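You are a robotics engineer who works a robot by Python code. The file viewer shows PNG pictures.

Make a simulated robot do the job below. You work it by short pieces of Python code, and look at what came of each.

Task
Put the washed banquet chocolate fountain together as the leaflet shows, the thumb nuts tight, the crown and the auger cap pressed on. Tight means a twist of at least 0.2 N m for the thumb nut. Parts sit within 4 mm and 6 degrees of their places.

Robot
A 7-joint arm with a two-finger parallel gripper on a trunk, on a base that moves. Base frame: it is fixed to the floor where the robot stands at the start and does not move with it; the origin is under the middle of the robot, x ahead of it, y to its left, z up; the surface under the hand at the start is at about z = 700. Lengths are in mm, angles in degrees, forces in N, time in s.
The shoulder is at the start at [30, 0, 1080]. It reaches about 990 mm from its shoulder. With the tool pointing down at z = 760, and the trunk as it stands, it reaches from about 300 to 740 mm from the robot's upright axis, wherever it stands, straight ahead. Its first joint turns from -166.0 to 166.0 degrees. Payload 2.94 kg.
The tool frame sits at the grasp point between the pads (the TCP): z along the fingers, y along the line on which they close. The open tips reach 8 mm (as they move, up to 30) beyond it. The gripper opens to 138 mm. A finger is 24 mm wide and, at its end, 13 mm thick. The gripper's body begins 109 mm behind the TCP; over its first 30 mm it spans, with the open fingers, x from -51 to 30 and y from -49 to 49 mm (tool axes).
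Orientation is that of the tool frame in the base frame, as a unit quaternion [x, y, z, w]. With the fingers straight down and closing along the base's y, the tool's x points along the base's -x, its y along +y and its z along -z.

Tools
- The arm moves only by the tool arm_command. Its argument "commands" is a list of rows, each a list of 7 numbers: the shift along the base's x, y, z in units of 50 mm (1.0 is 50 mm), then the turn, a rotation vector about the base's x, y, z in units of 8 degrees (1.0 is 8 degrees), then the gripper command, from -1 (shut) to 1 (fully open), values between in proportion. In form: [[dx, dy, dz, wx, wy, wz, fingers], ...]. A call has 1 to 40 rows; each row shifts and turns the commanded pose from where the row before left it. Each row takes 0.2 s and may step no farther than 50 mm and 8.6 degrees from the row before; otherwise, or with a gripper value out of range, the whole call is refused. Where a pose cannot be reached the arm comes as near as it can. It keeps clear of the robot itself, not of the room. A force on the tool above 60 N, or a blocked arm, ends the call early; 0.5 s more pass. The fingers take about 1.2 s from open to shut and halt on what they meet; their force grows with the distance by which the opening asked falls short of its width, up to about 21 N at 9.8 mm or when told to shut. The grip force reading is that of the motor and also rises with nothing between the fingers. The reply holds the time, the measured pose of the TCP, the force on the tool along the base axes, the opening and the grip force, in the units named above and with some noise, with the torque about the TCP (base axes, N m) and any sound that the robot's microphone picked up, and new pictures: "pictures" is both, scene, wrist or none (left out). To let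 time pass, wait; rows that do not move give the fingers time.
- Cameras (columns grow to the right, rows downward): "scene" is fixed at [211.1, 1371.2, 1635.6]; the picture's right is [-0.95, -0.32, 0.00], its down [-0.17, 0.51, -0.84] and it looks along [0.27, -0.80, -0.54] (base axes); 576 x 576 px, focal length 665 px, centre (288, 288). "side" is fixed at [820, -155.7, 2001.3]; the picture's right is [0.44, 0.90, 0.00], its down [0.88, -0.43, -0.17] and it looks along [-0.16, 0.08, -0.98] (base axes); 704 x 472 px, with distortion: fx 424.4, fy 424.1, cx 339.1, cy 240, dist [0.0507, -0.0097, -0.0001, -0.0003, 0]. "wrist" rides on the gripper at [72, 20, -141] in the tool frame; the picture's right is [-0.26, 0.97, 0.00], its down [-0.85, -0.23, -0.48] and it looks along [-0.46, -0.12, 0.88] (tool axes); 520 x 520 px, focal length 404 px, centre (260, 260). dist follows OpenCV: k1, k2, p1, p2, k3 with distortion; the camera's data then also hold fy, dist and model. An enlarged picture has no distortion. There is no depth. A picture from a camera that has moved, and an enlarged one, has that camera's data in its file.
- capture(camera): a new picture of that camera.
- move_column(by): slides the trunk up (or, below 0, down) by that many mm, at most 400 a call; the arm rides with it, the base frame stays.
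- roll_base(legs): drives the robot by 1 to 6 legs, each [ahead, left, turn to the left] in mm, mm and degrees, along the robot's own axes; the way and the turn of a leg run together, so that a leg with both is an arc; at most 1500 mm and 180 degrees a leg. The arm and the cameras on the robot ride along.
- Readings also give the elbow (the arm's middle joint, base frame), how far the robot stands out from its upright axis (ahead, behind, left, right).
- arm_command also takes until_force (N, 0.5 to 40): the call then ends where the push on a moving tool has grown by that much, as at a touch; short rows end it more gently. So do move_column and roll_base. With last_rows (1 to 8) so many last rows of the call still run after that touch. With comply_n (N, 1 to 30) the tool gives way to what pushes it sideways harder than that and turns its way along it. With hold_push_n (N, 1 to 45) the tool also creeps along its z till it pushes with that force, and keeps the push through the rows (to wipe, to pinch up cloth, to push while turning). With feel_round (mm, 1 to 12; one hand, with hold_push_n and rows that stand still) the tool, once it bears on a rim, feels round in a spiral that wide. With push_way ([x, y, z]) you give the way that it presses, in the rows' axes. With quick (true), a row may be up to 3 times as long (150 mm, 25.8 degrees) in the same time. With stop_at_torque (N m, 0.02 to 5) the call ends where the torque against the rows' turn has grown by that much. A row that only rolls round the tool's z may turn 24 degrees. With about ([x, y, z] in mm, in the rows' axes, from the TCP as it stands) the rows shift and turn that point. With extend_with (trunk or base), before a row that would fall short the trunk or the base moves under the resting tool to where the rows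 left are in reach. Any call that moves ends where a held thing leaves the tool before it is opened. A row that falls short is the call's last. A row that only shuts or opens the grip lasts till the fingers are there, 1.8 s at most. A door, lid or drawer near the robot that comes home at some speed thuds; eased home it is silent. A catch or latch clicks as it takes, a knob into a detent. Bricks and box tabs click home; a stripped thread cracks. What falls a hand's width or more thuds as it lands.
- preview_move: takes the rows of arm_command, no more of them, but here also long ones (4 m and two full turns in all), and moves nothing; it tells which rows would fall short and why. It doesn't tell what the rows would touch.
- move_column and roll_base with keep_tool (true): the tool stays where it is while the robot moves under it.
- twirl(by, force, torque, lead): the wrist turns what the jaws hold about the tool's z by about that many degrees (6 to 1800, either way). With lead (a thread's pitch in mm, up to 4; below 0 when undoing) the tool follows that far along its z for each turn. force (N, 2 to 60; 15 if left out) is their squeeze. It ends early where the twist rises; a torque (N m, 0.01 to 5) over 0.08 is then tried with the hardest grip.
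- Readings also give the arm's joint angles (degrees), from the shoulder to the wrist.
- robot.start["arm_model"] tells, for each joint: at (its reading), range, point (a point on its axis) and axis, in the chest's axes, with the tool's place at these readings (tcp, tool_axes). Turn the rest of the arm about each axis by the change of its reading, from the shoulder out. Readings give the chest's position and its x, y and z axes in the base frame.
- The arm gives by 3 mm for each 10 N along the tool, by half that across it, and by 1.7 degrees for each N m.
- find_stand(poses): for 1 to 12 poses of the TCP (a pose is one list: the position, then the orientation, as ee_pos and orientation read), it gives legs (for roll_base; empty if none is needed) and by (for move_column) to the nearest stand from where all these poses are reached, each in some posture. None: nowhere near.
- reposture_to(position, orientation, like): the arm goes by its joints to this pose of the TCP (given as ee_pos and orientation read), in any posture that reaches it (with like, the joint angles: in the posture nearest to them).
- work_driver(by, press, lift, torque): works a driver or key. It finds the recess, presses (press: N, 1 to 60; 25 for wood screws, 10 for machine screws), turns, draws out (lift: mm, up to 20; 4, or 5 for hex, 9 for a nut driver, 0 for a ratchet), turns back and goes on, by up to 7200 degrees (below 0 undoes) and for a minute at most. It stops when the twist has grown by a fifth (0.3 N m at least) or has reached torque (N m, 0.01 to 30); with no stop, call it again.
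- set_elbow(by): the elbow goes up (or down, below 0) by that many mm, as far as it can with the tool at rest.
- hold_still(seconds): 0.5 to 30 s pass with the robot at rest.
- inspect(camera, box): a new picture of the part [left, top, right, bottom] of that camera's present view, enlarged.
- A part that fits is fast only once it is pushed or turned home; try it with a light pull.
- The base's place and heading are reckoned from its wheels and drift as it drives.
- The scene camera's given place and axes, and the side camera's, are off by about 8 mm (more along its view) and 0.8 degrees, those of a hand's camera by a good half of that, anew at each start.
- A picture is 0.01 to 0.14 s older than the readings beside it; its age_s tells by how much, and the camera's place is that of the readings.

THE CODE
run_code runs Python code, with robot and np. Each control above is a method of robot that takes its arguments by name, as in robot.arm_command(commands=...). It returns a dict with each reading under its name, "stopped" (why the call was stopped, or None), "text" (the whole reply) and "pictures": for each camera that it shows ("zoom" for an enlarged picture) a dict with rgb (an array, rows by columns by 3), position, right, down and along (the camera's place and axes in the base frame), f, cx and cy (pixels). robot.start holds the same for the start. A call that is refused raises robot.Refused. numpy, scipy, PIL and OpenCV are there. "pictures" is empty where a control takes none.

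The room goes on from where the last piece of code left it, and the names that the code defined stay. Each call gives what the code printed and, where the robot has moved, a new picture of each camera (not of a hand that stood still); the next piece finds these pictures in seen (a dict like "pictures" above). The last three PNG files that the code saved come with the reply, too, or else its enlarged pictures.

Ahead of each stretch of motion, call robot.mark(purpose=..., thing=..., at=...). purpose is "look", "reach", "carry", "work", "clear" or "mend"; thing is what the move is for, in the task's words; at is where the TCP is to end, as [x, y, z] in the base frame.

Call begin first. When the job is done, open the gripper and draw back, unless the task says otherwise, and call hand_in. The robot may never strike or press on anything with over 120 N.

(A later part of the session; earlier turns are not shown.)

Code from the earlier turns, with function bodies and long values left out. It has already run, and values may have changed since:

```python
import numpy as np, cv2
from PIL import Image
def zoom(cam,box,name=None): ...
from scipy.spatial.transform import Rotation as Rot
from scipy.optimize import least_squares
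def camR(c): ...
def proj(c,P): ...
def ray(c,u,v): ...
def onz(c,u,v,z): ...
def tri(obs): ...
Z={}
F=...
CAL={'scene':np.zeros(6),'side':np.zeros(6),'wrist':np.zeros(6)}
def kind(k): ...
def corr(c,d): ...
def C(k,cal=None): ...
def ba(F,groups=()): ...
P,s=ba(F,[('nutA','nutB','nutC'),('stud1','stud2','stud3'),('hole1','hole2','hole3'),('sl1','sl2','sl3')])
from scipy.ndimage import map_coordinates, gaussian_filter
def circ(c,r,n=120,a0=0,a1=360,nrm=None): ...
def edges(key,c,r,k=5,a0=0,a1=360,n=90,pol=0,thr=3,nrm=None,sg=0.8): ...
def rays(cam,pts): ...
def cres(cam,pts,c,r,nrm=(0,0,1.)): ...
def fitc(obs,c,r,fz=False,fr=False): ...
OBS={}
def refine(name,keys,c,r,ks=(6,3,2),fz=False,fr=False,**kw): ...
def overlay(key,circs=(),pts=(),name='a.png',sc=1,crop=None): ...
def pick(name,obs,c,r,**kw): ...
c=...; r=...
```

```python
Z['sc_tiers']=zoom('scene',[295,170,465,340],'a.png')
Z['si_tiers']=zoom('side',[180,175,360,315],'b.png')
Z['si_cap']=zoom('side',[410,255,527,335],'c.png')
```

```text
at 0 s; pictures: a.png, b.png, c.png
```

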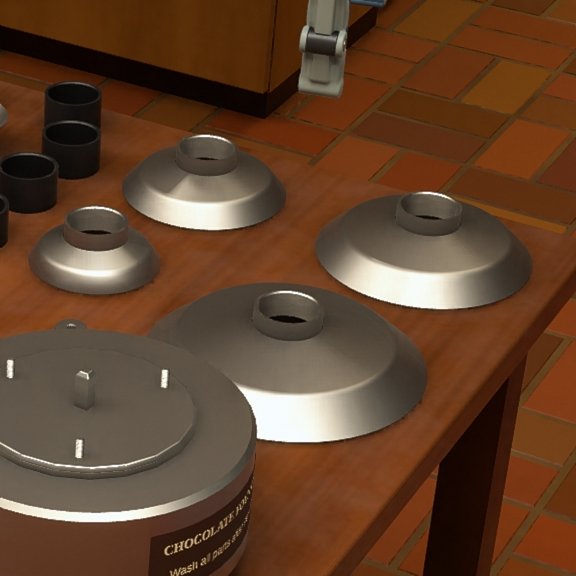

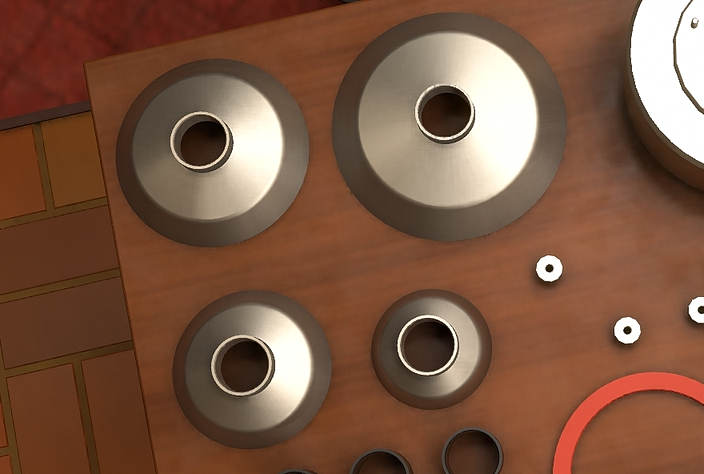

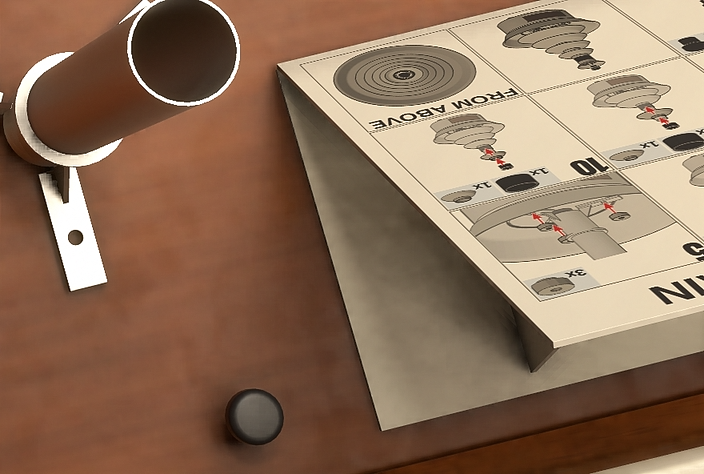

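```python
TN=np.array([np.cos(np.radians(-12.9)),np.sin(np.radians(-12.9)),0]); TT=np.array([-TN[1],TN[0],0])
def ab(p): return np.round([np.dot(p[:2],TN[:2]),np.dot(p[:2],TT[:2])])
T={}
for n,sc,si,rim in [('t1',[(252,307),(324,307),(288,290)],[(415,111),(475,111),(445,83),(445,139)],[(332,128),(567,128),(450,13),(450,241)]),
                ('t2',[(396,206),(462,206),(429,191)],[(170,140),(232,140),(201,111),(201,169)],[(116,153),(310,153),(213,58),(213,247)]),
                ('t3',[(176,147),(236,147),(206,134)],[(211,365),(273,365),(242,335),(242,396)],[(173,370),(331,370),(252,290),(252,449)]),
                ('t4',[(64,220),(128,220),(96,206)],[(398,345),(459,345),(428,315),(428,375)],[(371,349),(492,349),(432,289),(432,409)])]:
    c0=onz(C('si_tiers'),*np.mean(si,0),745)
    c,r=pick(n,[('sc_tiers',sc),('si_tiers',si)],c0,25)
    c2,r2=pick(n+'rim',[('si_tiers',rim)],[c[0],c[1],702],80,fz=True); T[n]=(c,r,c2,r2); print('   ab',ab(c))
c,r=pick('sl1',[('sc_small',[(236,287),(325,287),(280,268)]),('si_small',[(432,148),(497,148),(464,116),(464,180)])],P['sl1'],26)
c,r=pick('sl1i',[('si_small',[(437,148),(492,148),(464,120),(464,176)])],c,26,fz=True)
c,r=pick('crown',[('sc_small',[(189,161),(323,161),(256,133)]),('si_small',[(277,308),(383,308),(330,251),(330,364)])],P['crown'],44)
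c,r=pick('cyltop',[('sc_cyl',[(87,76),(151,76),(119,64)]),('si_cap',[(127,52),(240,52),(184,106)])],P['cyltop'],22)
c,r=pick('flange',[('sc_cyl',[(96,362),(169,360),(133,378)]),('si_cap',[(14,110),(70,166),(70,52)])],[818,120,780],27)
c,r=pick('seal',[('sc_seal',[(231,291),(320,291),(275,263),(275,323)])],P['seal'],14,fz=True)
c,r=pick('seal_i',[('sc_seal',[(253,293),(297,293),(275,279)])],P['seal']-[0,0,1],7,fz=True)
c,r=pick('nut',[('w_nuts',[(214,249),(272,249),(243,227),(243,272)])],P['nutB'],12,fz=True)
c,r=pick('cap',[('si_cap',[(226,417),(284,417),(255,389),(255,445)])],[1000,130,725],14,fz=True); print(ab(c))
for uv,z in [((277,66),703),((381,430),703),((555,347),960)]: p=onz(C('si_cap'),*uv,z); print(p,ab(p))
SC=corr(robot.start['pictures']['scene'],CAL['scene'])
print(tri([(SC,130,208),(C('si_cap'),555,347)]),tri([(SC,191,323),(C('si_cap'),277,66)]))
AM=robot.start['arm_model']
A_at=np.radians(AM['at']); A_p=np.array(AM['point']); A_ax=np.array(AM['axis']); A_ax/=np.linalg.norm(A_ax,axis=1)[:,None]
A_rng=np.radians(AM['range']); A_tcp=np.array(AM['tcp']); A_R=np.array(AM['tool_axes']).T
def fk(q):
    R=np.eye(3); t=np.zeros(3); pts=[]; axs=[]
    for i in range(7):
        pts.append(R@A_p[i]+t); axs.append(R@A_ax[i])
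        Ri=Rot.from_rotvec(A_ax[i]*(q[i]-A_at[i])).as_matrix()
        t=R@(A_p[i]-Ri@A_p[i])+t; R=R@Ri
    return R@A_tcp+t,R@A_R,np.array(pts),np.array(axs)
print(np.linalg.norm(A_p[3]-A_p[1]),np.linalg.norm(A_p[5]-A_p[3]))
for e in (2,10,20):
    q=A_at.copy(); q[3]=np.radians(e); pts=fk(q)[2]; print(e,np.linalg.norm(pts[5]-pts[1]))
```

```text
t1 picked [ 477.64 -118.91  750.  ] 27.3 0.14
t1rim picked [ 478.35 -119.04  702.  ] 110.3 0.11
   ab [492.  -9.]
t2 picked [ 404.57 -328.85  745.73] 27.6 0.01
t2rim picked [ 405.33 -328.96  702.  ] 90.7 0.05
   ab [ 468. -230.]
t3 picked [ 608.23 -376.2   745.98] 26.9 0.17
t3rim picked [ 607.47 -376.92  702.  ] 72.1 0.24
   ab [ 677. -231.]
t4 picked [ 661.62 -221.54  738.51] 26.8 0.16
t4rim picked [ 661.68 -222.01  702.  ] 55.1 0.22
   ab [694. -68.]
sl1 picked [ 767.27 -228.15  732.18] 26.6 0.03
sl1i picked [ 768.14 -228.46  732.18] 22.4 0.07
crown picked [ 835.97 -378.19  735.79] 42.7 0.11
cyltop picked [ 817.48  119.53 1013.49] 22.7 0.13
flange picked [818.41 119.17 782.69] 28.1 0.06
seal picked [491.62 394.01 709.24] 15.0 0.21
seal_i picked [491.88 393.67 708.24] 7.5 0.00
nut picked [725.34 -54.27 713.95] 12.1 0.17
cap picked [995.9 143.6 725. ] 14.6 0.14
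[939. 362.]
[845.19 245.07 703.  ] [769. 428.]
[1033.41  203.59  703.  ] [962. 429.]
[993.89 214.87 960.  ] [921. 431.]
(array([991.85, 211.67, 967.92]), array([0.8, 0.8])) (array([845.18, 243.5 , 708.27]), array([0.1, 0.1]))
361.59587940130075 351.67587349717354
2 711.0622424842901
10 713.2433404182436
20 711.0845183568175
at 0 s; pictures: none, as the robot has not moved
```

```python
F['seal']=[('sc_seal',275.5,292),('si_base',504,96),('si_bowl',88,148.5)]
R0=np.array([[-1.,0,0],[0,1,0],[0,0,-1]])
def Rz(a): return Rot.from_euler('z',a,degrees=True).as_matrix()
def Ry(a): return Rot.from_euler('y',a,degrees=True).as_matrix()
def Rx(a): return Rot.from_euler('x',a,degrees=True).as_matrix()
def RT(yaw,pitch=0,roll=0): return Rz(yaw)@Ry(-pitch)@R0@Rz(roll)
S={'r':robot.start,'g':138.}
DR={0:np.zeros(3)}; EP=[0]     # drift of the reckoned frame per stand: x,y,yaw about (560,150)
PIV=np.array([560.,150,0])
def toW(p,d=None):
    d=DR[EP[0]] if d is None else d
    return Rz(d[2])@(np.asarray(p,float)-PIV)+PIV+[d[0],d[1],0]
def pose():
    r=S['r']; return toW(r['ee_pos']),Rz(DR[EP[0]][2])@Rot.from_quat(r['orientation']).as_matrix()
def show(r=None):
    r=r or S['r']; p,R=pose()
    print('t',r['time'],'tcp',p,'z',R[:,2].round(3).tolist(),'yaw %.1f'%np.degrees(np.arctan2(-R[0,1],R[1,1])),'F',r['contact_force'],'T',r['torque'],'w',r['gripper_width'],'gf',r['grip_force'],'q',r['joint angles'],'stop',r['stopped'])
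    ex=[l for l in r['text'].split('\n') if l.split(':')[0] not in ('time','ee_pos','orientation','contact_force','torque','gripper_width','grip_force','joint angles','elbow','trunk travel left (down, up)','robot x, y, heading','stands out','chest position','chest axes')]
    if ex: print('   ',ex)
def gcmd(w): return float(np.clip(w/69.-1,-1,1))
def torows(ps,Rs,gs):
    Wi=Rz(-DR[EP[0]][2]); rows=[]
    for i in range(1,len(ps)):
        rows.append([float(v) for v in np.r_[Wi@(ps[i]-ps[i-1])/50,Wi@np.degrees(Rot.from_matrix(Rs[i]@Rs[i-1].T).as_rotvec())/8,gcmd(gs[i])]])
    return rows
def plan(wps,v=40,w=8,sm=3,start=None):
    # wps: (pos,R,grip[,mm per row]); corners are rounded
    p,R=start or pose(); g=S['g']; K=[(p,R,g)]; Tm=[0.]
    for wp in wps:
        p2=np.array(wp[0],float) if wp[0] is not None else p; R2=wp[1] if wp[1] is not None else R; g2=wp[2] if len(wp)>2 and wp[2] is not None else g
        vv=wp[3] if len(wp)>3 else v
        Tm.append(Tm[-1]+max(np.linalg.norm(p2-p)/vv,np.degrees(Rot.from_matrix(R2@R.T).magnitude())/w,abs(g2-g)/25,1e-3))
        p,R,g=p2,R2,g2; K.append((p,R,g))
    n=int(np.ceil(Tm[-1]-1e-6)); ts=np.linspace(0,Tm[-1],n+1); ps=[];Rs=[];gs=[]
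    for t in ts:
        i=min(np.searchsorted(Tm,t,side='right')-1,len(K)-2); u=(t-Tm[i])/(Tm[i+1]-Tm[i]); a,b=K[i],K[i+1]
        ps.append(a[0]+(b[0]-a[0])*u); gs.append(a[2]+(b[2]-a[2])*u)
        Rs.append(Rot.from_rotvec(Rot.from_matrix(b[1]@a[1].T).as_rotvec()*u).as_matrix()@a[1])
    if sm>1:
        pad=lambda L:[L[0]]*(sm-1)+L+[L[-1]]*(sm-1)
        ps,Rs,gs=pad(ps),pad(Rs),pad(gs); m=len(ps)-sm+1
        ps=[np.mean(ps[i:i+sm],0) for i in range(m)]; gs=[np.mean(gs[i:i+sm]) for i in range(m)]
        Rs=[Rot.from_matrix(np.array(Rs[i:i+sm])).mean().as_matrix() for i in range(m)]
    return torows(ps,Rs,gs),g
def send(rows,g=None,quiet=False,**kw):
    for i in range(0,len(rows),40):
        r=robot.arm_command(commands=rows[i:i+40],pictures='none',**kw); S['r']=r
        if r['stopped']: break
    if g is not None: S['g']=g
    if not quiet: show()
    return r
def go(wps,v=40,w=8,sm=3,check=True,quiet=False,**kw):
    rows,g=plan(wps,v,w,sm)
    return send(rows,g,quiet,**kw)
def prev(wps,**kw):
    rows,g=plan(wps,**kw); print(len(rows),'rows:',robot.preview_move(commands=rows[:40])['text'])
def grip(wd,n=1,quiet=False):
    return send([[0,0,0,0,0,0,gcmd(wd)]]*n,wd,quiet)
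def mark(purpose,thing,at): robot.mark(purpose=purpose,thing=thing,at=[float(round(a,1)) for a in at])
def C(k,cal=None,dr=None):
    c=corr(Z[k],(cal or CAL)[kind(k)])
    if kind(k)=='wrist':
        d=(dr or DR)[Z[k].get('ep',0)]; W=Rz(d[2])
        c['position']=toW(c['position'],d)
        for a in ('right','down','along'): c[a]=W@c[a]
    return c
def snap(key,cam,box=None,name=None):
    z=dict(robot.inspect(camera=cam,box=[int(b) for b in box])['pictures']['zoom']) if box is not None else dict(robot.capture(camera=cam)['pictures'][cam])
    z['ep']=EP[0]; z['ee']=(np.array(S['r']['ee_pos']),np.array(S['r']['orientation']),S['r']['gripper_width']); Z[key]=z
    if name: Image.fromarray(z['rgb']).save(name)
    return z
def look(key,cam,Pw,half,name=None):
    # enlarged picture round a world point; half in mm
    snap(key,cam); c=C(key); u,v=proj(c,Pw)[0]; H,W=c['rgb'].shape[:2]
    h=max(half*c['f']/((np.asarray(Pw)-c['position'])@c['along']),H/12.); h=min(h,H/2); hw=h*W/H
    u=np.clip(u,hw,W-hw); v=np.clip(v,h,H-h)
    return snap(key,cam,[round(u-hw),round(v-h),round(u+hw),round(v+h)],name)
SEAL=np.array([491.8,393.7,709.2]); AX=np.array([560.9,150.3,0.])
wp=[([470,300,930],RT(20),90),([SEAL[0],SEAL[1],800],RT(30),50)]
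prev(wp)
mark('reach','shaft seal',[SEAL[0],SEAL[1],732])
go(wp)
look('w_seal1','wrist',SEAL,40,'a.png'); p,R=pose()
look('sc_f50','scene',p,70,'b.png')
```

```text
14 rows: every row is in reach
t 3.3 tcp [491.6 396.  800.7] z [0.004, -0.001, -1.0] yaw 30.1 F [0.2, -0.6, -0.6] T [0.02, -0.03, 0.0] w 49.6 gf 0.0 q [-34.6, 54.5, 10.2, 74.3, -10.9, 52.0, 17.1] stop None
    ["joints allow a turn about the tool's z of: [190.0, -210.0]"]
at 3 s; pictures: scene, wrist, side, a.png, b.png
```

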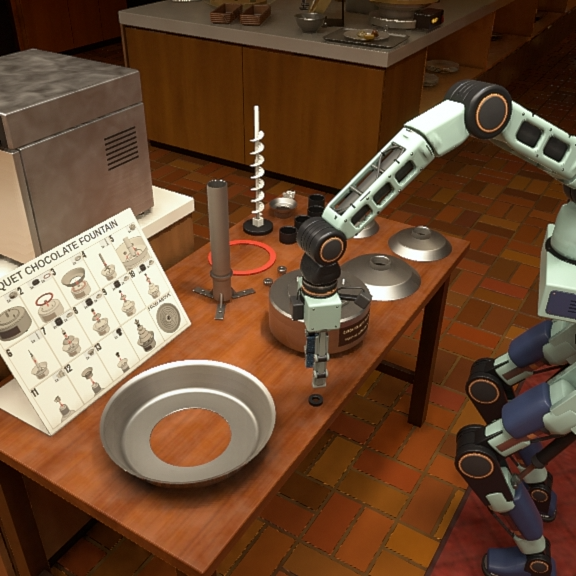

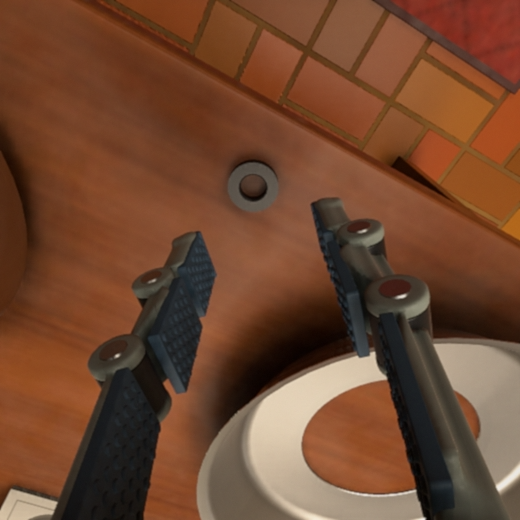

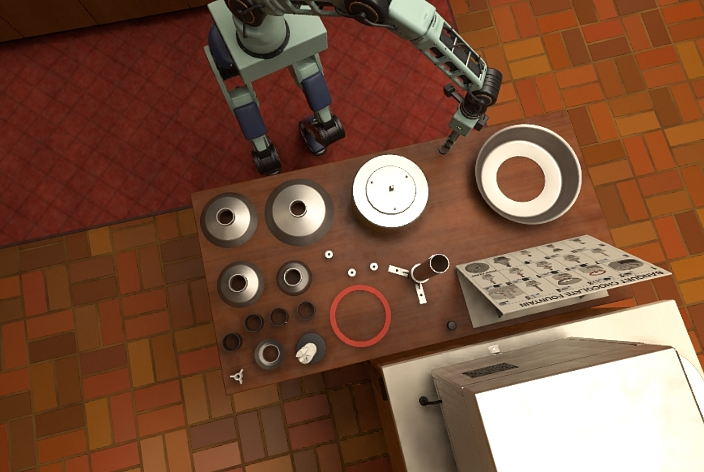

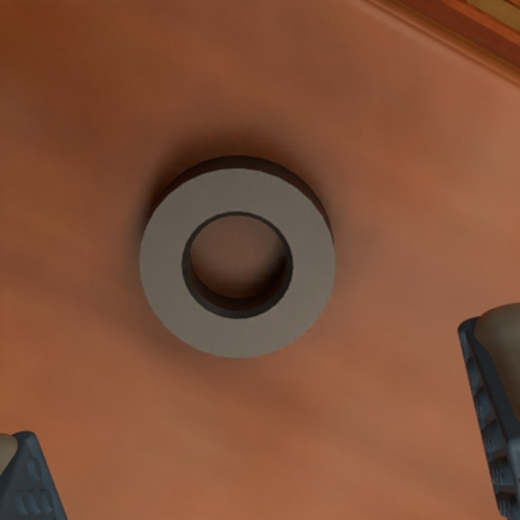

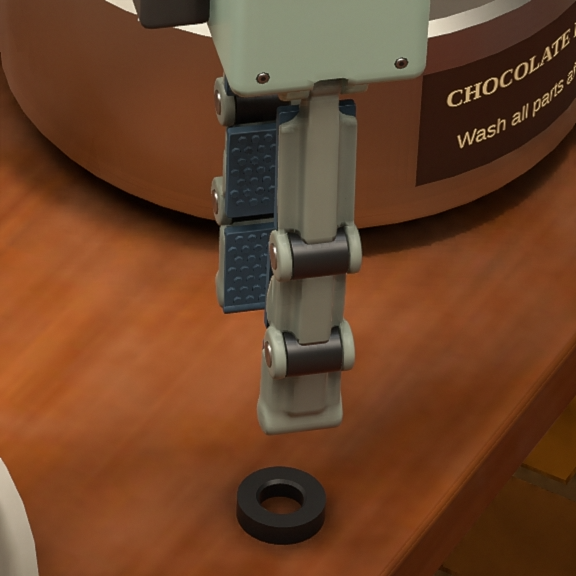

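```python
print(S['r']['text'])
snap('w_fl','wrist',[75,215,255,395],'a.png')
snap('w_fr','wrist',[280,185,460,365],'b.png')
look('w_bowl1','wrist',[687,566,703],170,'c.png')
p,R=pose(); c=Z['w_fl']; print(R.T@(c['position']-p), camR(c)@R)
c=Z['w_cyl']; r=robot.start; R=Rot.from_quat(r['orientation']).as_matrix(); print(R.T@(c['position']-r['ee_pos']), camR(c)@R)
```

```text
time: 3.3
ee_pos: [491.6, 396.0, 800.7]
orientation: [-0.26, 0.966, -0.001, 0.002]
contact_force: [0.2, -0.6, -0.6]
torque: [0.02, -0.03, 0.0]
gripper_width: 49.6
grip_force: 0.0
joint angles: [-34.6, 54.5, 10.2, 74.3, -10.9, 52.0, 17.1]
elbow: [285.0, 182.7, 1257.8]
joints allow a turn about the tool's z of: [190.0, -210.0]
trunk travel left (down, up): [-300.0, 154.0]
robot x, y, heading: [-3.2, 0.5, 0.2]
stands out: [543.0, 283.0, 452.0, 283.0]
chest position: [-0.1, 0.0, 1080.9]
chest axes: [[1.0, 0.0, 0.0], [0.0, 1.0, 0.0001], [0.0, -0.0001, 1.0]]
[  72.99   19.44 -140.9 ] [[-0.26  0.97  0.  ]
 [-0.85 -0.23 -0.48]
 [-0.46 -0.12  0.88]]
[  74.73   20.95 -141.55] [[-0.26  0.97  0.  ]
 [-0.85 -0.23 -0.48]
 [-0.46 -0.12  0.88]]
at 3 s; pictures: a.png, b.png, c.png
```

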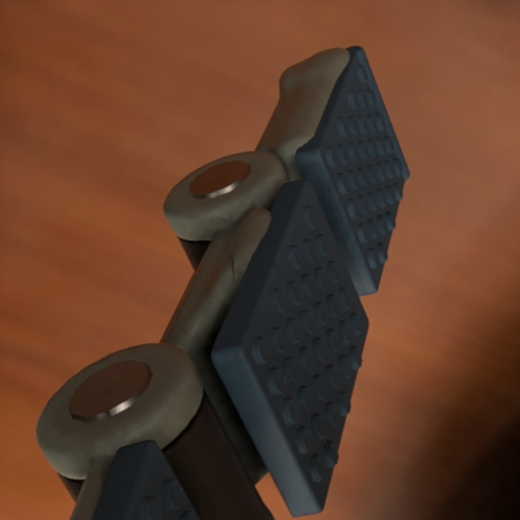

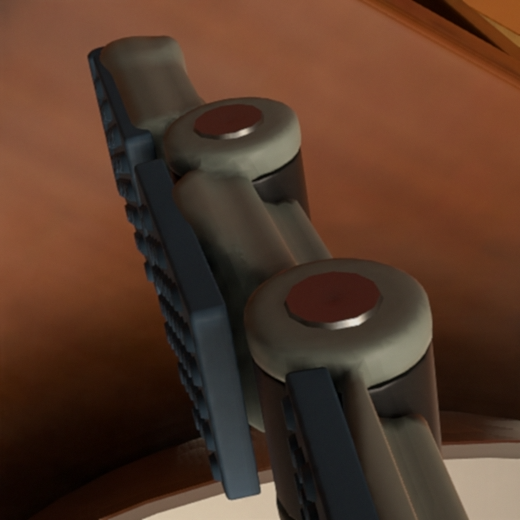

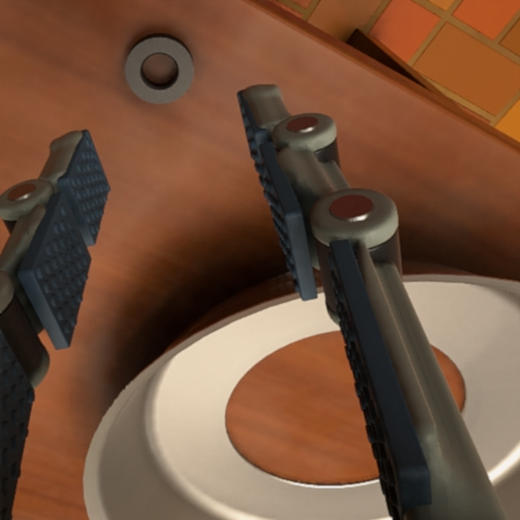

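```python
for i in range(3):
    r=robot.hold_still(seconds=0.5); S['r']=r
    c=robot.capture(camera='wrist')['pictures']['wrist']; p,R=pose()
    print(r['ee_pos'],r['orientation'],c['position'],np.round(c['along'],4).tolist(),R.T@(c['position']-p),r['joint angles'],r['contact_force'],r['torque'],r['chest position'])
print(Z['w_fl']['position'],np.round(Z['w_fl']['along'],4).tolist())
print(r['text'])
print(fk(np.radians(r['joint angles']))[0]+r['chest position'])
```

```text
[491.6, 395.7, 800.9] [-0.26, 0.966, -0.001, 0.003] [418.  375.9 941.4] [0.4635, 0.1223, -0.8776] [  72.85   19.33 -140.95] [-34.5, 54.4, 10.2, 74.5, -10.8, 51.9, 17.1] [0.1, -0.5, 0.1] [-0.03, 0.0, -0.02] [-0.1, 0.1, 1080.9]
[491.6, 395.7, 801.0] [-0.26, 0.966, -0.001, 0.003] [418.  375.9 941.5] [0.4635, 0.1223, -0.8776] [  72.85   19.33 -140.95] [-34.5, 54.4, 10.2, 74.5, -10.8, 51.9, 17.1] [0.3, -0.1, -0.4] [-0.01, 0.0, -0.01] [-0.1, 0.1, 1080.9]
[491.6, 395.7, 801.0] [-0.26, 0.966, -0.001, 0.003] [418.  375.9 941.5] [0.4635, 0.1222, -0.8777] [  72.85   19.33 -140.95] [-34.5, 54.4, 10.2, 74.5, -10.8, 51.9, 17.1] [0.3, 0.2, -0.3] [0.02, -0.03, -0.03] [-0.1, 0.1, 1080.9]
[418.1 376.3 941.3] [0.4631, 0.1216, -0.878]
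time: 4.8
ee_pos: [491.6, 395.7, 801.0]
orientation: [-0.26, 0.966, -0.001, 0.003]
contact_force: [0.3, 0.2, -0.3]
mean force: [0.02, -0.06, 0.07]
torque: [0.02, -0.03, -0.03]
gripper_width: 49.6
grip_force: 0.0
joint angles: [-34.5, 54.4, 10.2, 74.5, -10.8, 51.9, 17.1]
elbow: [285.0, 183.2, 1261.6]
trunk travel left (down, up): [-300.0, 154.0]
robot x, y, heading: [-3.2, 0.5, 0.2]
stands out: [543.0, 283.0, 451.0, 283.0]
chest position: [-0.1, 0.1, 1080.9]
chest axes: [[1.0, 0.0, 0.0], [0.0, 1.0, 0.0], [0.0, 0.0, 1.0]]
[491.74 394.28 802.2 ]
at 5 s; pictures: scene, wrist, side
```

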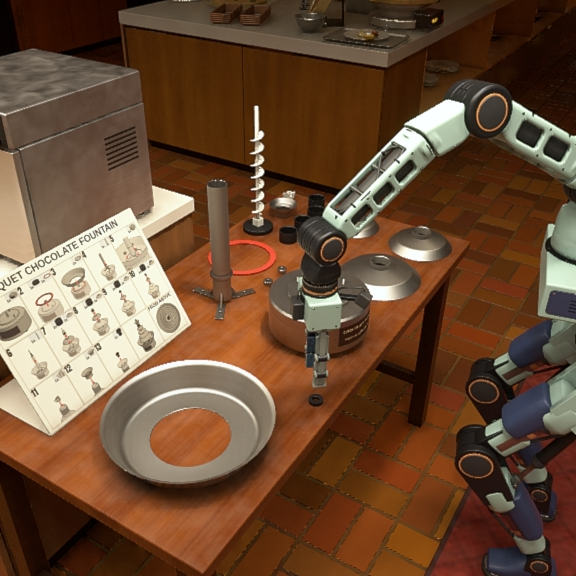

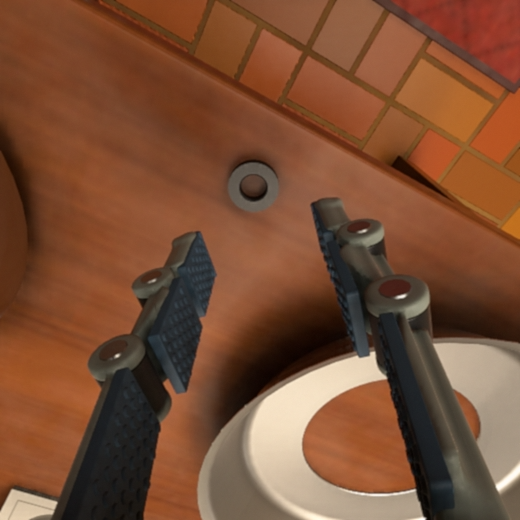

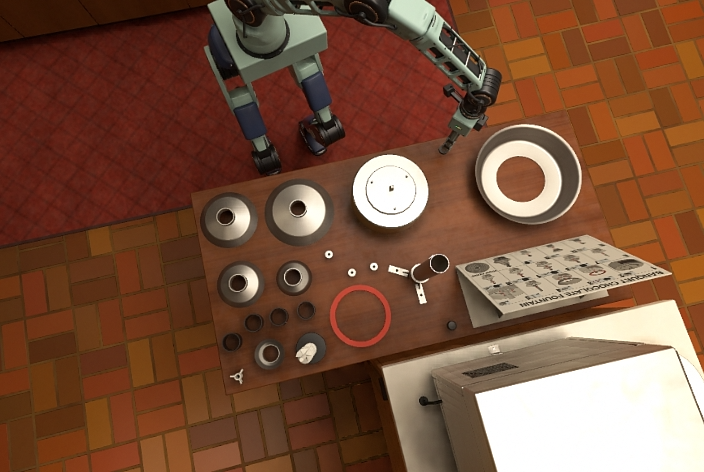

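```python
c=Z['w_fl']; R=Rot.from_quat(Z['w_fl']['ee'][1]).as_matrix(); R1=camR(c)@R
R2=camR(Z['w_cyl'])@Rot.from_quat(robot.start['orientation']).as_matrix()
print(R1.round(4).tolist(),R2.round(4).tolist())
RM=Rot.from_matrix(np.array([R1,R2])).mean().as_matrix(); MM=np.array([72.,20,-141])
def TC(k,d=None):   # hand camera in the tool frame
    c=dict(Z[k]); c['position']=MM; c['right'],c['down'],c['along']=RM
    return corr(c,CAL['wrist'] if d is None else d)
def onplane(c,u,v,ax,val):
    d=ray(c,u,v); return c['position']+d*(val-c['position'][ax])/d[ax]
w=49.6
for n,uv in dict(tipP=(362,46),tipM=(410,176),rearP=(316,149),rearM=(378,290),midFP=(303,181),midFM=(369,322),midRP=(243,346),midRM=(322,512)).items():
    print(n,onplane(TC('w_fl'),*uv,1,-w/2))
for n,uv in dict(tipP=(87,53),rearP=(123,140),midFP=(135,165),midRP=(194,313),midRM=(226,499)).items():
    print('R',n,onplane(TC('w_fr'),*uv,1,w/2))
for xx in (13,14,15,16):
  print(xx,onplane(TC('w_fl'),219.5,178,0,xx),onplane(TC('w_fr'),229,121,0,xx),onplane(TC('w_fl'),110,391,0,xx),onplane(TC('w_fr'),332,297,0,xx))
c,r=refine('seal',[('w_seal1',dict(pol=-1))],SEAL,15,ks=(14,6,3),fz=True)
c,r=refine('seal_i',[('w_seal1',dict(pol=1))],c,8.6,ks=(6,3),fz=True)
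p,R=pose()
pts=[p+R@np.array([x,y,z]) for x in (-12,12) for y in (-w/2,w/2,w/2+13) for z in (30,)]
overlay('sc_f50',pts=pts,name='a.png',circs=[(c,15)])
overlay('w_bowl1',circs=[(OBS[n]['c'],OBS[n]['r']) for n in ('bowlrim','bowlhole','seal')],name='b.png')
```

```text
[[-0.2598, 0.9657, 0.0014], [-0.8498, -0.228, -0.4752], [-0.4586, -0.1247, 0.8799]] [[-0.2599, 0.9656, 0.0006], [-0.8487, -0.2281, -0.4771], [-0.4606, -0.1245, 0.8788]]
tipP [  9.4  -24.8   21.42]
tipM [-14.29 -24.8   21.38]
rearP [ 11.94 -24.8  -14.66]
rearM [-11.38 -24.8  -13.1 ]
midFP [ 12.31 -24.8  -22.91]
midFM [-10.73 -24.8  -20.79]
midRP [ 12.73 -24.8  -53.58]
midRM [ -9.14 -24.8  -53.97]
R tipP [ 0.51 24.8  44.49]
R rearP [ 17.14  24.8  -24.94]
R midFP [ 21.65  24.8  -40.04]
R midRP [ 29.42  24.8  -77.08]
R midRM [  9.2   24.8  -72.75]
13 [ 13.   -36.16 -18.48] [ 13.    37.17 -17.99] [ 13.   -37.2  -56.53] [ 13.    38.04 -55.54]
14 [ 14.   -35.22 -20.5 ] [ 14.    36.89 -20.01] [ 14.   -36.25 -57.91] [ 14.    37.75 -56.94]
15 [ 15.   -34.29 -22.51] [ 15.    36.61 -22.03] [ 15.  -35.3 -59.3] [ 15.    37.45 -58.34]
16 [ 16.   -33.36 -24.53] [ 16.    36.32 -24.05] [ 16.   -34.35 -60.68] [ 16.    37.15 -59.74]
seal [493.51 390.57 709.2 ] r 15.14 med 0.14 [75]
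seal_i [493.54 390.57 709.2 ] r 8.60 med 0.07 [90]
at 5 s; pictures: a.png, b.png
```

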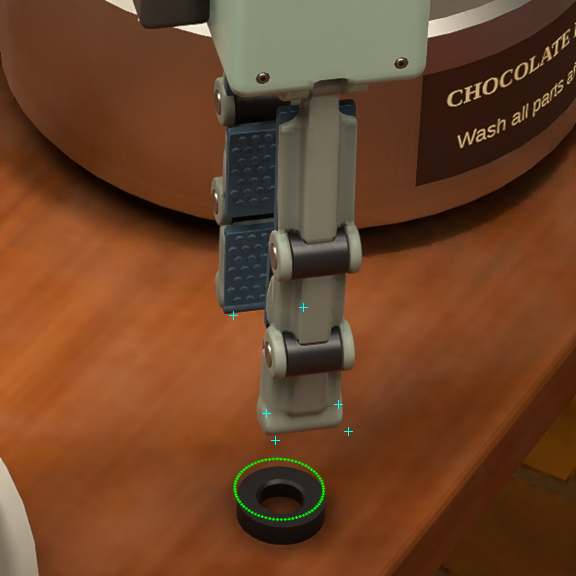

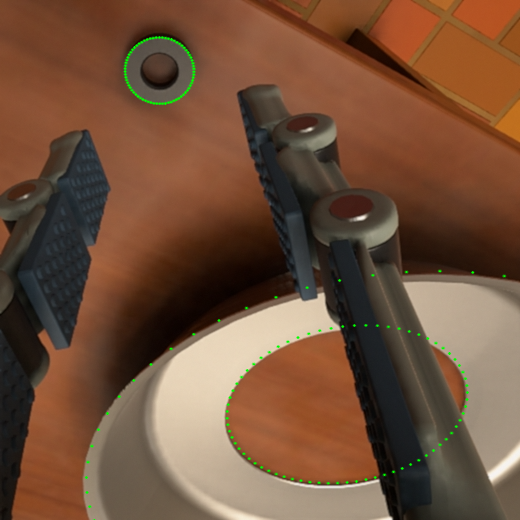

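```python
p,R=pose()
look('si_f50','side',p-R[:,2]*60,100,'a.png')
snap('w_fl2','wrist',[160,215,247,302],'b.png')
snap('w_fr2','wrist',[300,190,387,277],'c.png')
```

```text
at 5 s; pictures: a.png, b.png, c.png
```

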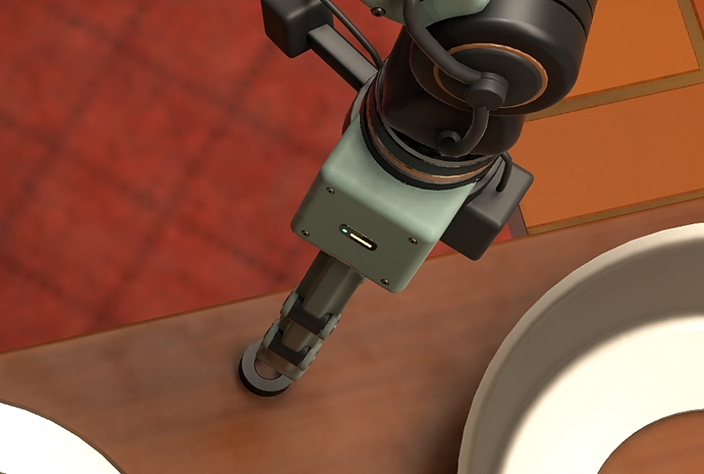

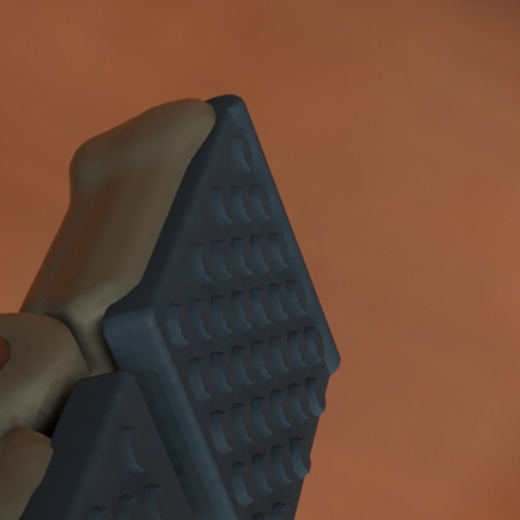

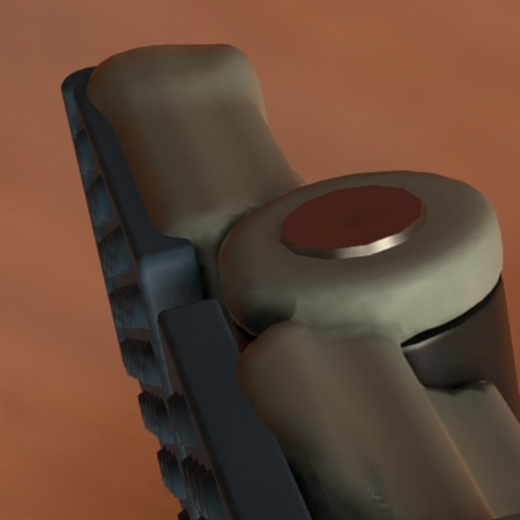

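```python
class BA:
    def __init__(s): s.P={}; s.B=[]
    def par(s,n,v,sig=None,mu=None):
        if n in s.P: return
        s.P[n]=np.atleast_1d(np.array(v,float))
        if sig is not None:
            mu=np.zeros(len(s.P[n])) if mu is None else np.array(mu,float); sig=np.array(sig,float)
            s.B.append(('prior '+n,[n],lambda x:(x-mu)/sig,False))
    def add(s,tag,names,f,rob=True): s.B.append((tag,names,f,rob))
    def solve(s,it=8):
        idx={};o=0
        for n,v in s.P.items(): idx[n]=np.arange(o,o+len(v)); o+=len(v)
        for _ in range(it):
            H=np.eye(o)*1e-6; g=np.zeros(o)
            for tag,names,f,rob in s.B:
                a=[s.P[n] for n in names]; r=np.atleast_1d(f(*a)); J=[]
                for i,v in enumerate(a):
                    for j in range(len(v)):
                        v2=v.copy(); v2[j]+=1e-3; J.append((np.atleast_1d(f(*(a[:i]+[v2]+a[i+1:])))-r)/1e-3)
                J=np.array(J).T; w=1/np.sqrt(1+(r/1.5)**2) if rob else np.ones(len(r)); ii=np.concatenate([idx[n] for n in names])
                H[np.ix_(ii,ii)]+=J.T@(J*w[:,None]); g[ii]+=J.T@(w*r)
            d=-np.linalg.solve(H,g)
            for n in s.P: s.P[n]=s.P[n]+d[idx[n]]
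            if abs(d).max()<.01: break
        cov=np.linalg.inv(H); s.sd={n:np.sqrt(np.diag(cov)[idx[n]]) for n in s.P}
    def report(s,thr=2):
        for tag,names,f,rob in s.B:
            r=np.atleast_1d(f(*[s.P[n] for n in names])); e=np.sqrt(np.mean(r**2)) if len(r)<10 else np.median(abs(r))*3
            if e>thr: print('  !',tag,r if len(r)<10 else e)
for k in Z:
    if 'ee' not in Z[k]: Z[k]['ep']=0; Z[k]['ee']=(np.array(robot.start['ee_pos']),np.array(robot.start['orientation']),138.1)
def pid(k): return 'pose%d_%.0f_%.0f_%.0f'%(Z[k]['ep'],*Z[k]['ee'][0])
def toolpose(k,e=np.zeros(6),d=None):
    d=DR[Z[k]['ep']] if d is None else d
    p,q,_=Z[k]['ee']; R=Rot.from_quat(q).as_matrix()
    return toW(p+e[:3],d),Rz(d[2])@Rot.from_rotvec(np.radians(e[3:])).as_matrix()@R
PE={}
def camfrom(k,cal,e=np.zeros(6),d=None):
    if kind(k)!='wrist': return corr(Z[k],cal)
    p,R=toolpose(k,e,d); c=TC(k,cal); c['position']=p+R@c['position']
    for a in ('right','down','along'): c[a]=R@c[a]
    return c
def C(k): return camfrom(k,CAL[kind(k)],PE.get(pid(k),np.zeros(6)))
TF=[]   # features on the tool: (picture,name,signs,u,v,sigma)
TF+=[('w_fl','pinD50',(1,-1),219.5,178,1.5),('w_fr','pinD50',(1,1),229,121,1.5),('w_fl','pinP50',(1,-1),110,391,2),('w_fr','pinP50',(1,1),332,297,2),
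     ('w_fr2','pinD50',(1,1),351,217,3),
     ('sc_f50','pinD50',(-1,1),267,355,1.5),('sc_f50','pinP50',(-1,1),272.5,252,1.5),('sc_f50','pinD50',(-1,-1),216,200,1.5),('sc_f50','pinP50',(-1,-1),219,101,1.5),
     ('w_fl2','tip50',(1,-1),241,94,4),('w_fl2','tip50',(-1,-1),343,362,4),('w_fr2','tip50',(1,1),61,78,4),
     ('w_fl2','rear50',(1,-1),150,309,4),('w_fl','rear50',(-1,-1),378,291,2),('w_fr2','rear50',(1,1),139,262,4),
     ('w_fl','midR50',(1,-1),243,347,2),('w_fl','midR50',(-1,-1),322,512,2),('w_fr','midR50',(1,1),193,314,2),('w_fr','midR50',(-1,1),226,500,2),
     ('sc_f50','tip50',(-1,-1),226,313,2),
     ('sc_f50','scrL',(-1,1),262.5,78,1),('sc_f50','scrL',(1,1),401.5,63,1),
     ('sc_grip','scrU',(-1,1),223.5,274,1),('sc_grip','scrU',(1,1),292,282,1),('sc_grip','scrL',(-1,1),218,340,1),('sc_grip','scrL',(1,1),284,348,1),
     ('si_f50','scrU',(1,-1),330,190,1),('si_f50','scrU',(-1,-1),413,240.5,1),('si_f50','scrL',(1,-1),305.5,233,1),('si_f50','scrL',(-1,-1),385,282,1)]
TP={'pinD50':[14,36,-20],'pinP50':[15,36,-58],'tip50':[12,25,25],'rear50':[12,25,-14],'midR50':[12,25,-54],'scrL':[22,49,-117],'scrU':[22,49,-160]}
OBS['seal']['obs']=[('w_seal1',edges('w_seal1',OBS['seal']['c'],15.14,k=3,pol=-1))]
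cc,rr=refine('tmp',[('sc_seal',dict(pol=1,a0=190,a1=350))],[491.6,394,709.2],15,fz=True,fr=True); OBS['seal']['obs']+=OBS['tmp']['obs']
cc,rr=refine('tmp',[('sc_seal',dict(pol=-1,a0=50,a1=160,thr=1.5))],[491.6,394,709.2],15,ks=(3,2),fz=True,fr=True); OBS['seal']['obs']+=OBS['tmp']['obs']
cc,rr=refine('tmp',[('si_base',dict(thr=2))],onz(C('si_base'),504,96,709.2),15,ks=(2,),fz=True,fr=True)
cc,rr=refine('tmp',[('w_bowl1',dict(pol=1,a0=-120,a1=60))],OBS['bowlhole']['c'],77,ks=(9,5,3),fz=True,fr=True); OBS['bowlhole']['obs']+=OBS['tmp']['obs']
cc,rr=refine('tmp',[('w_bowl1',dict(pol=-1,a0=-150,a1=-60))],OBS['bowlrim']['c'],161,ks=(9,5,3),fz=True,fr=True); OBS['bowlrim']['obs']+=OBS['tmp']['obs']
F['seal']=[('sc_seal',275.5,292.5),('si_base',504,96),('si_bowl',88,148.5),('w_seal1',237.5,263.5)]
CIR=['seal','bowlhole','bowlrim','gasket_o','gasket_i','basetop']
GROUPS=[('nutA','nutB','nutC'),('stud1','stud2','stud3'),('hole1','hole2','hole3'),('sl1','sl2','sl3')]
EXTRA=[]
def runba(it=8,thr=2):
    b=BA()
    b.par('scene',CAL['scene'],[6,6,10,.5,.5,.5]); b.par('side',CAL['side'],[6,6,10,.5,.5,.5]); b.par('wrist',CAL['wrist'],[3,3,5,.3,.3,.3])
    def cn(k,tool=False):
        if kind(k)!='wrist' and not tool: return [kind(k)]
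        b.par(pid(k),PE.get(pid(k),np.zeros(6)),[.6,.6,.6,.08,.08,.08]); e=Z[k]['ep']
        b.par('dr%d'%e,DR[e],[1e-3]*3 if e==0 else [20,20,2]); return [kind(k),pid(k),'dr%d'%e]
    for n,o in F.items():
        b.par('P'+n,P[n] if n in P else tri([(C(a),u,v) for a,u,v in o])[0])
        for a,u,v in o: b.add(n+' '+a,['P'+n]+cn(a),lambda X,*c,a=a,u=u,v=v:(proj(camfrom(a,*c),X)[0]-[u,v])/0.8)
    for g in GROUPS: b.add('grp',['P'+n for n in g],lambda *X:(np.array(X)[:,2]-np.array(X)[:,2].mean())/.1,False)
    for n in CIR:
        b.par('C'+n,np.r_[OBS[n]['c'],OBS[n]['r']])
        for a,pts in OBS[n]['obs']:
            if len(pts)>3: b.add(n+' '+a,['C'+n]+cn(a),lambda X,*c,a=a,pts=pts:cres(camfrom(a,*c),pts,X[:3],X[3])/(0.6*np.sqrt(max(len(pts)/10,1))))
    for a,n,sg,u,v,sig in TF:
        b.par('T'+n,TP[n]); m=np.array([sg[0],sg[1],1.])
        if kind(a)=='wrist': b.add(n+' '+a,['T'+n,'wrist'],lambda X,c,a=a,m=m,u=u,v=v,sig=sig:(proj(TC(a,c),X*m)[0]-[u,v])/sig)
        else:
            def f(X,c,e,d,a=a,m=m,u=u,v=v,sig=sig):
                p,R=toolpose(a,e,d); return (proj(corr(Z[a],c),p+R@(X*m))[0]-[u,v])/sig
            b.add(n+' '+a,['T'+n]+cn(a,True),f)
    for tag,names,f in EXTRA: b.add(tag,names,f,False)
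    b.solve(it); b.report(thr)
    for k in CAL: CAL[k]=b.P[k]
    for n,v in b.P.items():
        if n.startswith('pose'): PE[n]=v
        elif n.startswith('dr'): DR[int(n[2:])]=v if n!='dr0' else np.zeros(3)
        elif n[0]=='P': P[n[1:]]=v
        elif n[0]=='C': OBS[n[1:]]['c']=v[:3]; OBS[n[1:]]['r']=v[3]
        elif n[0]=='T': TP[n[1:]]=v
    return b
b=runba()
for n in b.P: print(n,b.P[n],b.sd[n])
```

```text
tmp [491.71 393.98 709.2 ] r 15.00 med 0.08 [90]
tmp [491.62 394.   709.2 ] r 15.00 med 0.05 [90]
tmp [492.9  391.52 709.2 ] r 15.00 med 0.10 [90]
tmp [692.4  567.75 703.06] r 77.00 med 0.17 [82]
tmp [690.52 566.15 756.93] r 161.00 med 0.24 [77]
  ! nutA sc_small [-0.38  4.9 ]
scene [-9.08 -2.71 15.63  0.32 -0.04  0.71] [1.93 3.01 3.09 0.05 0.08 0.06]
side [  0.05  -0.08 -12.36  -0.28  -0.33   0.19] [1.59 2.11 3.94 0.09 0.07 0.09]
wrist [-0.21 -3.8  -2.8  -0.04  0.25  0.08] [0.23 1.64 2.98 0.08 0.09 0.07]
PnutA [638.71 -93.98 717.77] [0.88 0.92 3.6 ]
pose0_432_18_1038 [-0.19  0.35  0.5  -0.07 -0.07  0.03] [0.51 0.56 0.53 0.07 0.06 0.06]
dr0 [-0.  0.  0.] [0. 0. 0.]
PnutB [720.46 -54.49 717.72] [0.96 0.92 3.6 ]
PnutC [733.28  14.35 717.74] [0.93 0.84 3.6 ]
Pshaft [557.89 149.88 838.06] [0.61 0.62 3.49]
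Pstud1 [514.35 107.89 824.09] [0.6  0.63 3.49]
Pstud2 [615.46 132.24 824.1 ] [0.68 0.66 3.49]
Pstud3 [544.22 207.47 824.09] [0.63 0.7  3.49]
Pcyltop [ 814.29  117.49 1016.15] [0.97 0.94 3.47]
Phole1 [774.3   73.96 708.79] [1.   0.89 3.6 ]
Phole2 [873.53 105.7  708.81] [1.17 1.02 3.6 ]
Phole3 [796.11 175.78 708.8 ] [1.07 0.93 3.6 ]
Psl1 [ 762.85 -228.81  736.4 ] [1.19 1.26 3.67]
Psl2 [ 744.38 -309.35  736.38] [1.25 1.43 3.67]
Psl3 [ 727.93 -383.44  736.4 ] [1.33 1.61 3.67]
Psl4 [ 750.65 -461.94  736.81] [1.45 1.86 3.79]
Pcrown [ 830.22 -376.35  739.88] [1.45 1.64 3.73]
Pspider [ 847.48 -484.06  729.3 ] [1.6  1.96 3.83]
Pt4 [ 657.02 -221.84  743.78] [1.08 1.31 3.67]
Paugtop [ 868.31 -262.79 1070.2 ] [1.29 1.34 3.53]
Pseal [489.89 389.85 711.41] [0.58 0.6  3.56]
pose0_492_396_801 [ 0.08 -0.31 -0.53  0.01  0.04  0.02] [0.51 0.56 0.53 0.07 0.06 0.06]
Cseal [490.13 389.88 711.5   15.03] [0.56 0.6  3.54 0.05]
Cbowlhole [684.38 563.47 706.49  76.54] [0.85 0.9  3.55 0.18]
Cbowlrim [684.26 563.18 760.02 160.49] [0.84 0.88 3.51 0.34]
Cgasket_o [847.87 -88.37 709.89  92.24] [1.16 1.03 3.63 0.22]
Cgasket_i [847.95 -88.19 709.15  76.29] [1.15 1.03 3.62 0.19]
Cbasetop [558.08 148.97 804.16 111.26] [0.57 0.54 3.49 0.23]
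TpinD50 [ 13.38  38.74 -12.91] [0.24 0.19 3.45]
TpinP50 [ 13.74  39.41 -53.72] [0.26 0.23 3.42]
Ttip50 [12.06 24.95 23.24] [0.19 0.21 3.48]
Trear50 [11.83 26.45 -8.6 ] [0.18 0.19 3.45]
TmidR50 [ 11.85  27.49 -48.71] [0.14 0.15 3.41]
TscrL [  21.12   46.93 -127.11] [0.17 0.72 3.45]
TscrU [  21.23   46.91 -169.25] [0.26 0.89 3.49]
at 5 s; pictures: none, as the robot has not moved
```

```python
F['nutA']=F['nutA'][1:]
TF+=[('w_cyl','tip138',(1,1),367,76,1.5),('w_cyl','tip138',(-1,1),372,179,1.5)]; TP['tip138']=[12,69,8]
EXTRA.append(('tip138',['Ttip138'],lambda X:(X-[12,69,8])/[.3,.5,1.0]))
b=runba()
for n in ['wrist','Ttip50','Ttip138','TscrL','Cseal','Cbowlhole','Cbasetop','Pshaft','Phole1','Cgasket_o']: print(n,b.P[n],b.sd[n])
def corrected():
    p,R=pose(); k='pose%d_%.0f_%.0f_%.0f'%(EP[0],*S['r']['ee_pos']); return PE.get(k,np.zeros(6))
e=PE['pose0_492_396_801']; SEAL=OBS['seal']['c'].copy(); tip=TP['tip50'][2]
tgt=np.array([SEAL[0],SEAL[1],SEAL[2]-3.5+tip+2])-e[:3]; print(tgt)
go([(tgt+[0,0,14],RT(30),42),(tgt,None,42,8)],v=25,sm=2)
look('w_seal2','wrist',SEAL,40,'a.png'); look('sc_seal2','scene',SEAL+[0,0,20],40,'b.png')
```

```text
! crown sc_small [-0.05  2.84]
wrist [-0.2  -6.21  1.81 -0.03  0.26  0.07] [0.23 0.55 1.04 0.08 0.09 0.07]
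Ttip50 [12.05 24.93 28.23] [0.19 0.21 1.17]
Ttip138 [12.2  69.56  7.55] [0.2  0.29 0.96]
TscrL [  21.12   46.99 -122.13] [0.17 0.72 1.3 ]
Cseal [490.15 389.81 706.5   15.02] [0.56 0.6  1.3  0.05]
Cbowlhole [684.41 563.35 701.4   76.53] [0.85 0.87 1.33 0.18]
Cbasetop [558.14 148.91 799.13 111.24] [0.57 0.54 1.24 0.23]
Pshaft [557.94 149.8  833.04] [0.61 0.62 1.28]
Phole1 [774.36  73.88 703.72] [1.   0.89 1.4 ]
Cgasket_o [847.92 -88.45 704.81  92.24] [1.14 1.03 1.43 0.22]
[490.1  390.17 733.71]
t 6.2 tcp [491.4 390.6 731. ] z [-0.005, 0.003, -1.0] yaw 30.1 F [-0.3, 1.0, 0.1] T [0.02, -0.03, -0.02] w 42.4 gf 0.0 q [-34.4, 61.1, 9.5, 74.0, -11.3, 45.9, 16.8] stop None
    ["joints allow a turn about the tool's z of: [190.0, -210.0]"]
at 6 s; pictures: scene, wrist, side, a.png, b.png
```

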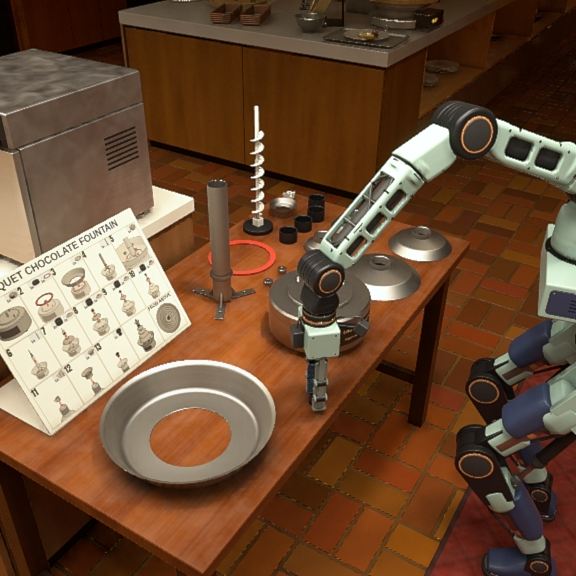

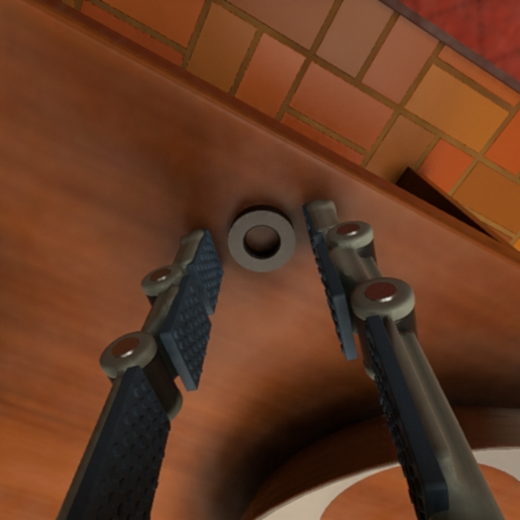

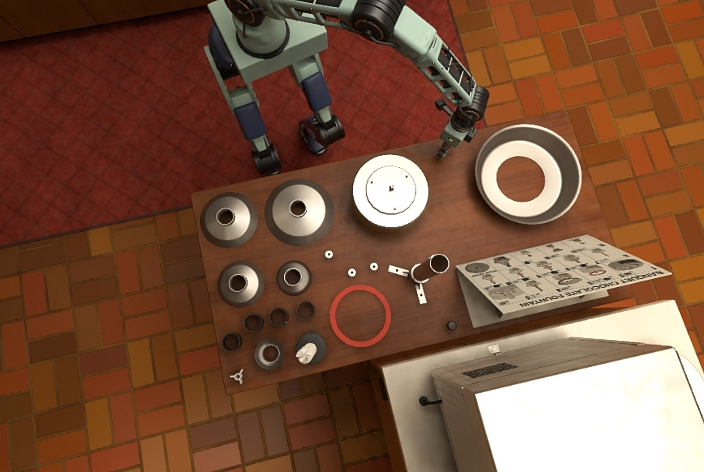

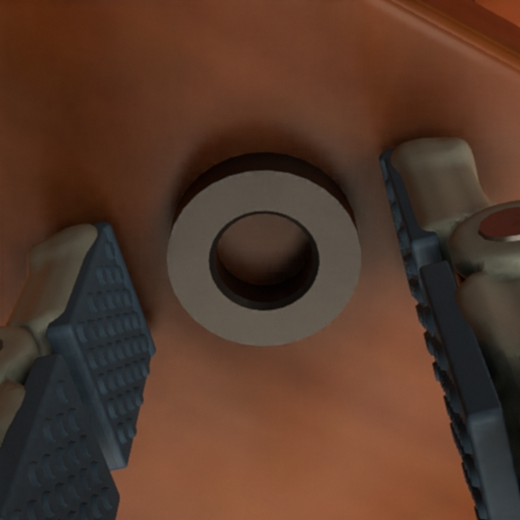

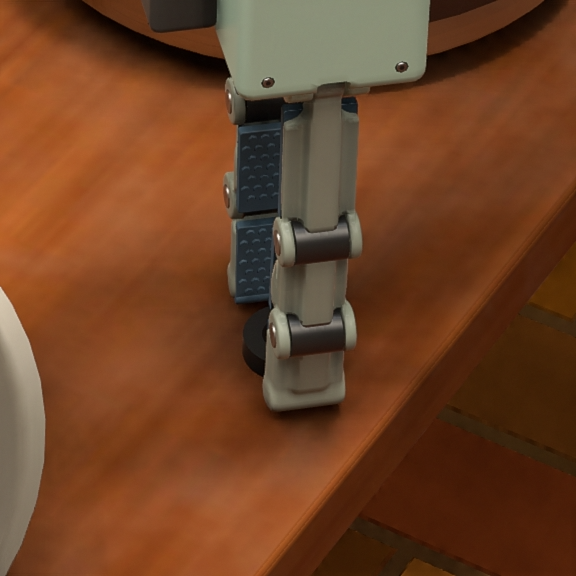

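```python
def status():
    r=S['r']; c=robot.capture(camera='wrist')['pictures']['wrist']; Rc=camR(c).T@RM
    pf,Rf,_,_=fk(np.radians(r['joint angles'])); Rch=np.array(r['chest axes']).T
    print('ee',r['ee_pos'],'cam-implied',c['position']-Rc@MM,'fk',Rch@pf+r['chest position'],'zc',Rc[:,2].round(4).tolist(),'zf',(Rch@Rf)[:,2].round(4).tolist())
status()
c,r=refine('tmp',[('w_seal2',dict(pol=-1))],SEAL,15.02,ks=(14,6,3),fr=True); print(SEAL)
p,R=pose(); print('seal in tool',R.T@(c-p))
OBS['seal']['obs']+=OBS['tmp']['obs']
TF+=[('sc_seal2','scrL',(-1,1),267.5,82,1),('sc_seal2','scrL',(1,1),402,66.5,1)]
b=runba()
for n in b.P:
    if n.startswith('pose') or n in ('wrist','Cseal','Ttip50'): print(n,b.P[n],b.sd[n])
```

```text
ee [491.4, 390.6, 731.0] cam-implied [490.   388.53 733.62] fk [490.83 389.17 733.47] zc [-0.0049, 0.0042, -1.0] zf [-0.0039, 0.0017, -1.0]
tmp [490.46 390.73 705.95] r 15.02 med 0.14 [81]
[490.15 389.81 706.5 ]
seal in tool [ 0.68  0.46 25.06]
  ! crown sc_small [-0.04  2.85]
wrist [-0.19 -6.27  1.68 -0.02  0.26  0.06] [0.22 0.55 1.03 0.08 0.08 0.07]
pose0_432_18_1038 [-0.13  0.37  0.47 -0.07 -0.07  0.02] [0.49 0.54 0.51 0.07 0.06 0.06]
pose0_492_396_801 [ 0.25  0.15 -0.84 -0.01  0.06  0.01] [0.39 0.41 0.42 0.06 0.06 0.06]
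Cseal [490.39 390.29 705.89  15.05] [0.44 0.43 1.21 0.04]
pose0_491_391_731 [-0.24 -0.5   0.38  0.04  0.    0.01] [0.4  0.42 0.45 0.07 0.07 0.08]
Ttip50 [12.07 24.95 28.31] [0.19 0.21 1.17]
at 6 s; pictures: none, as the robot has not moved
```

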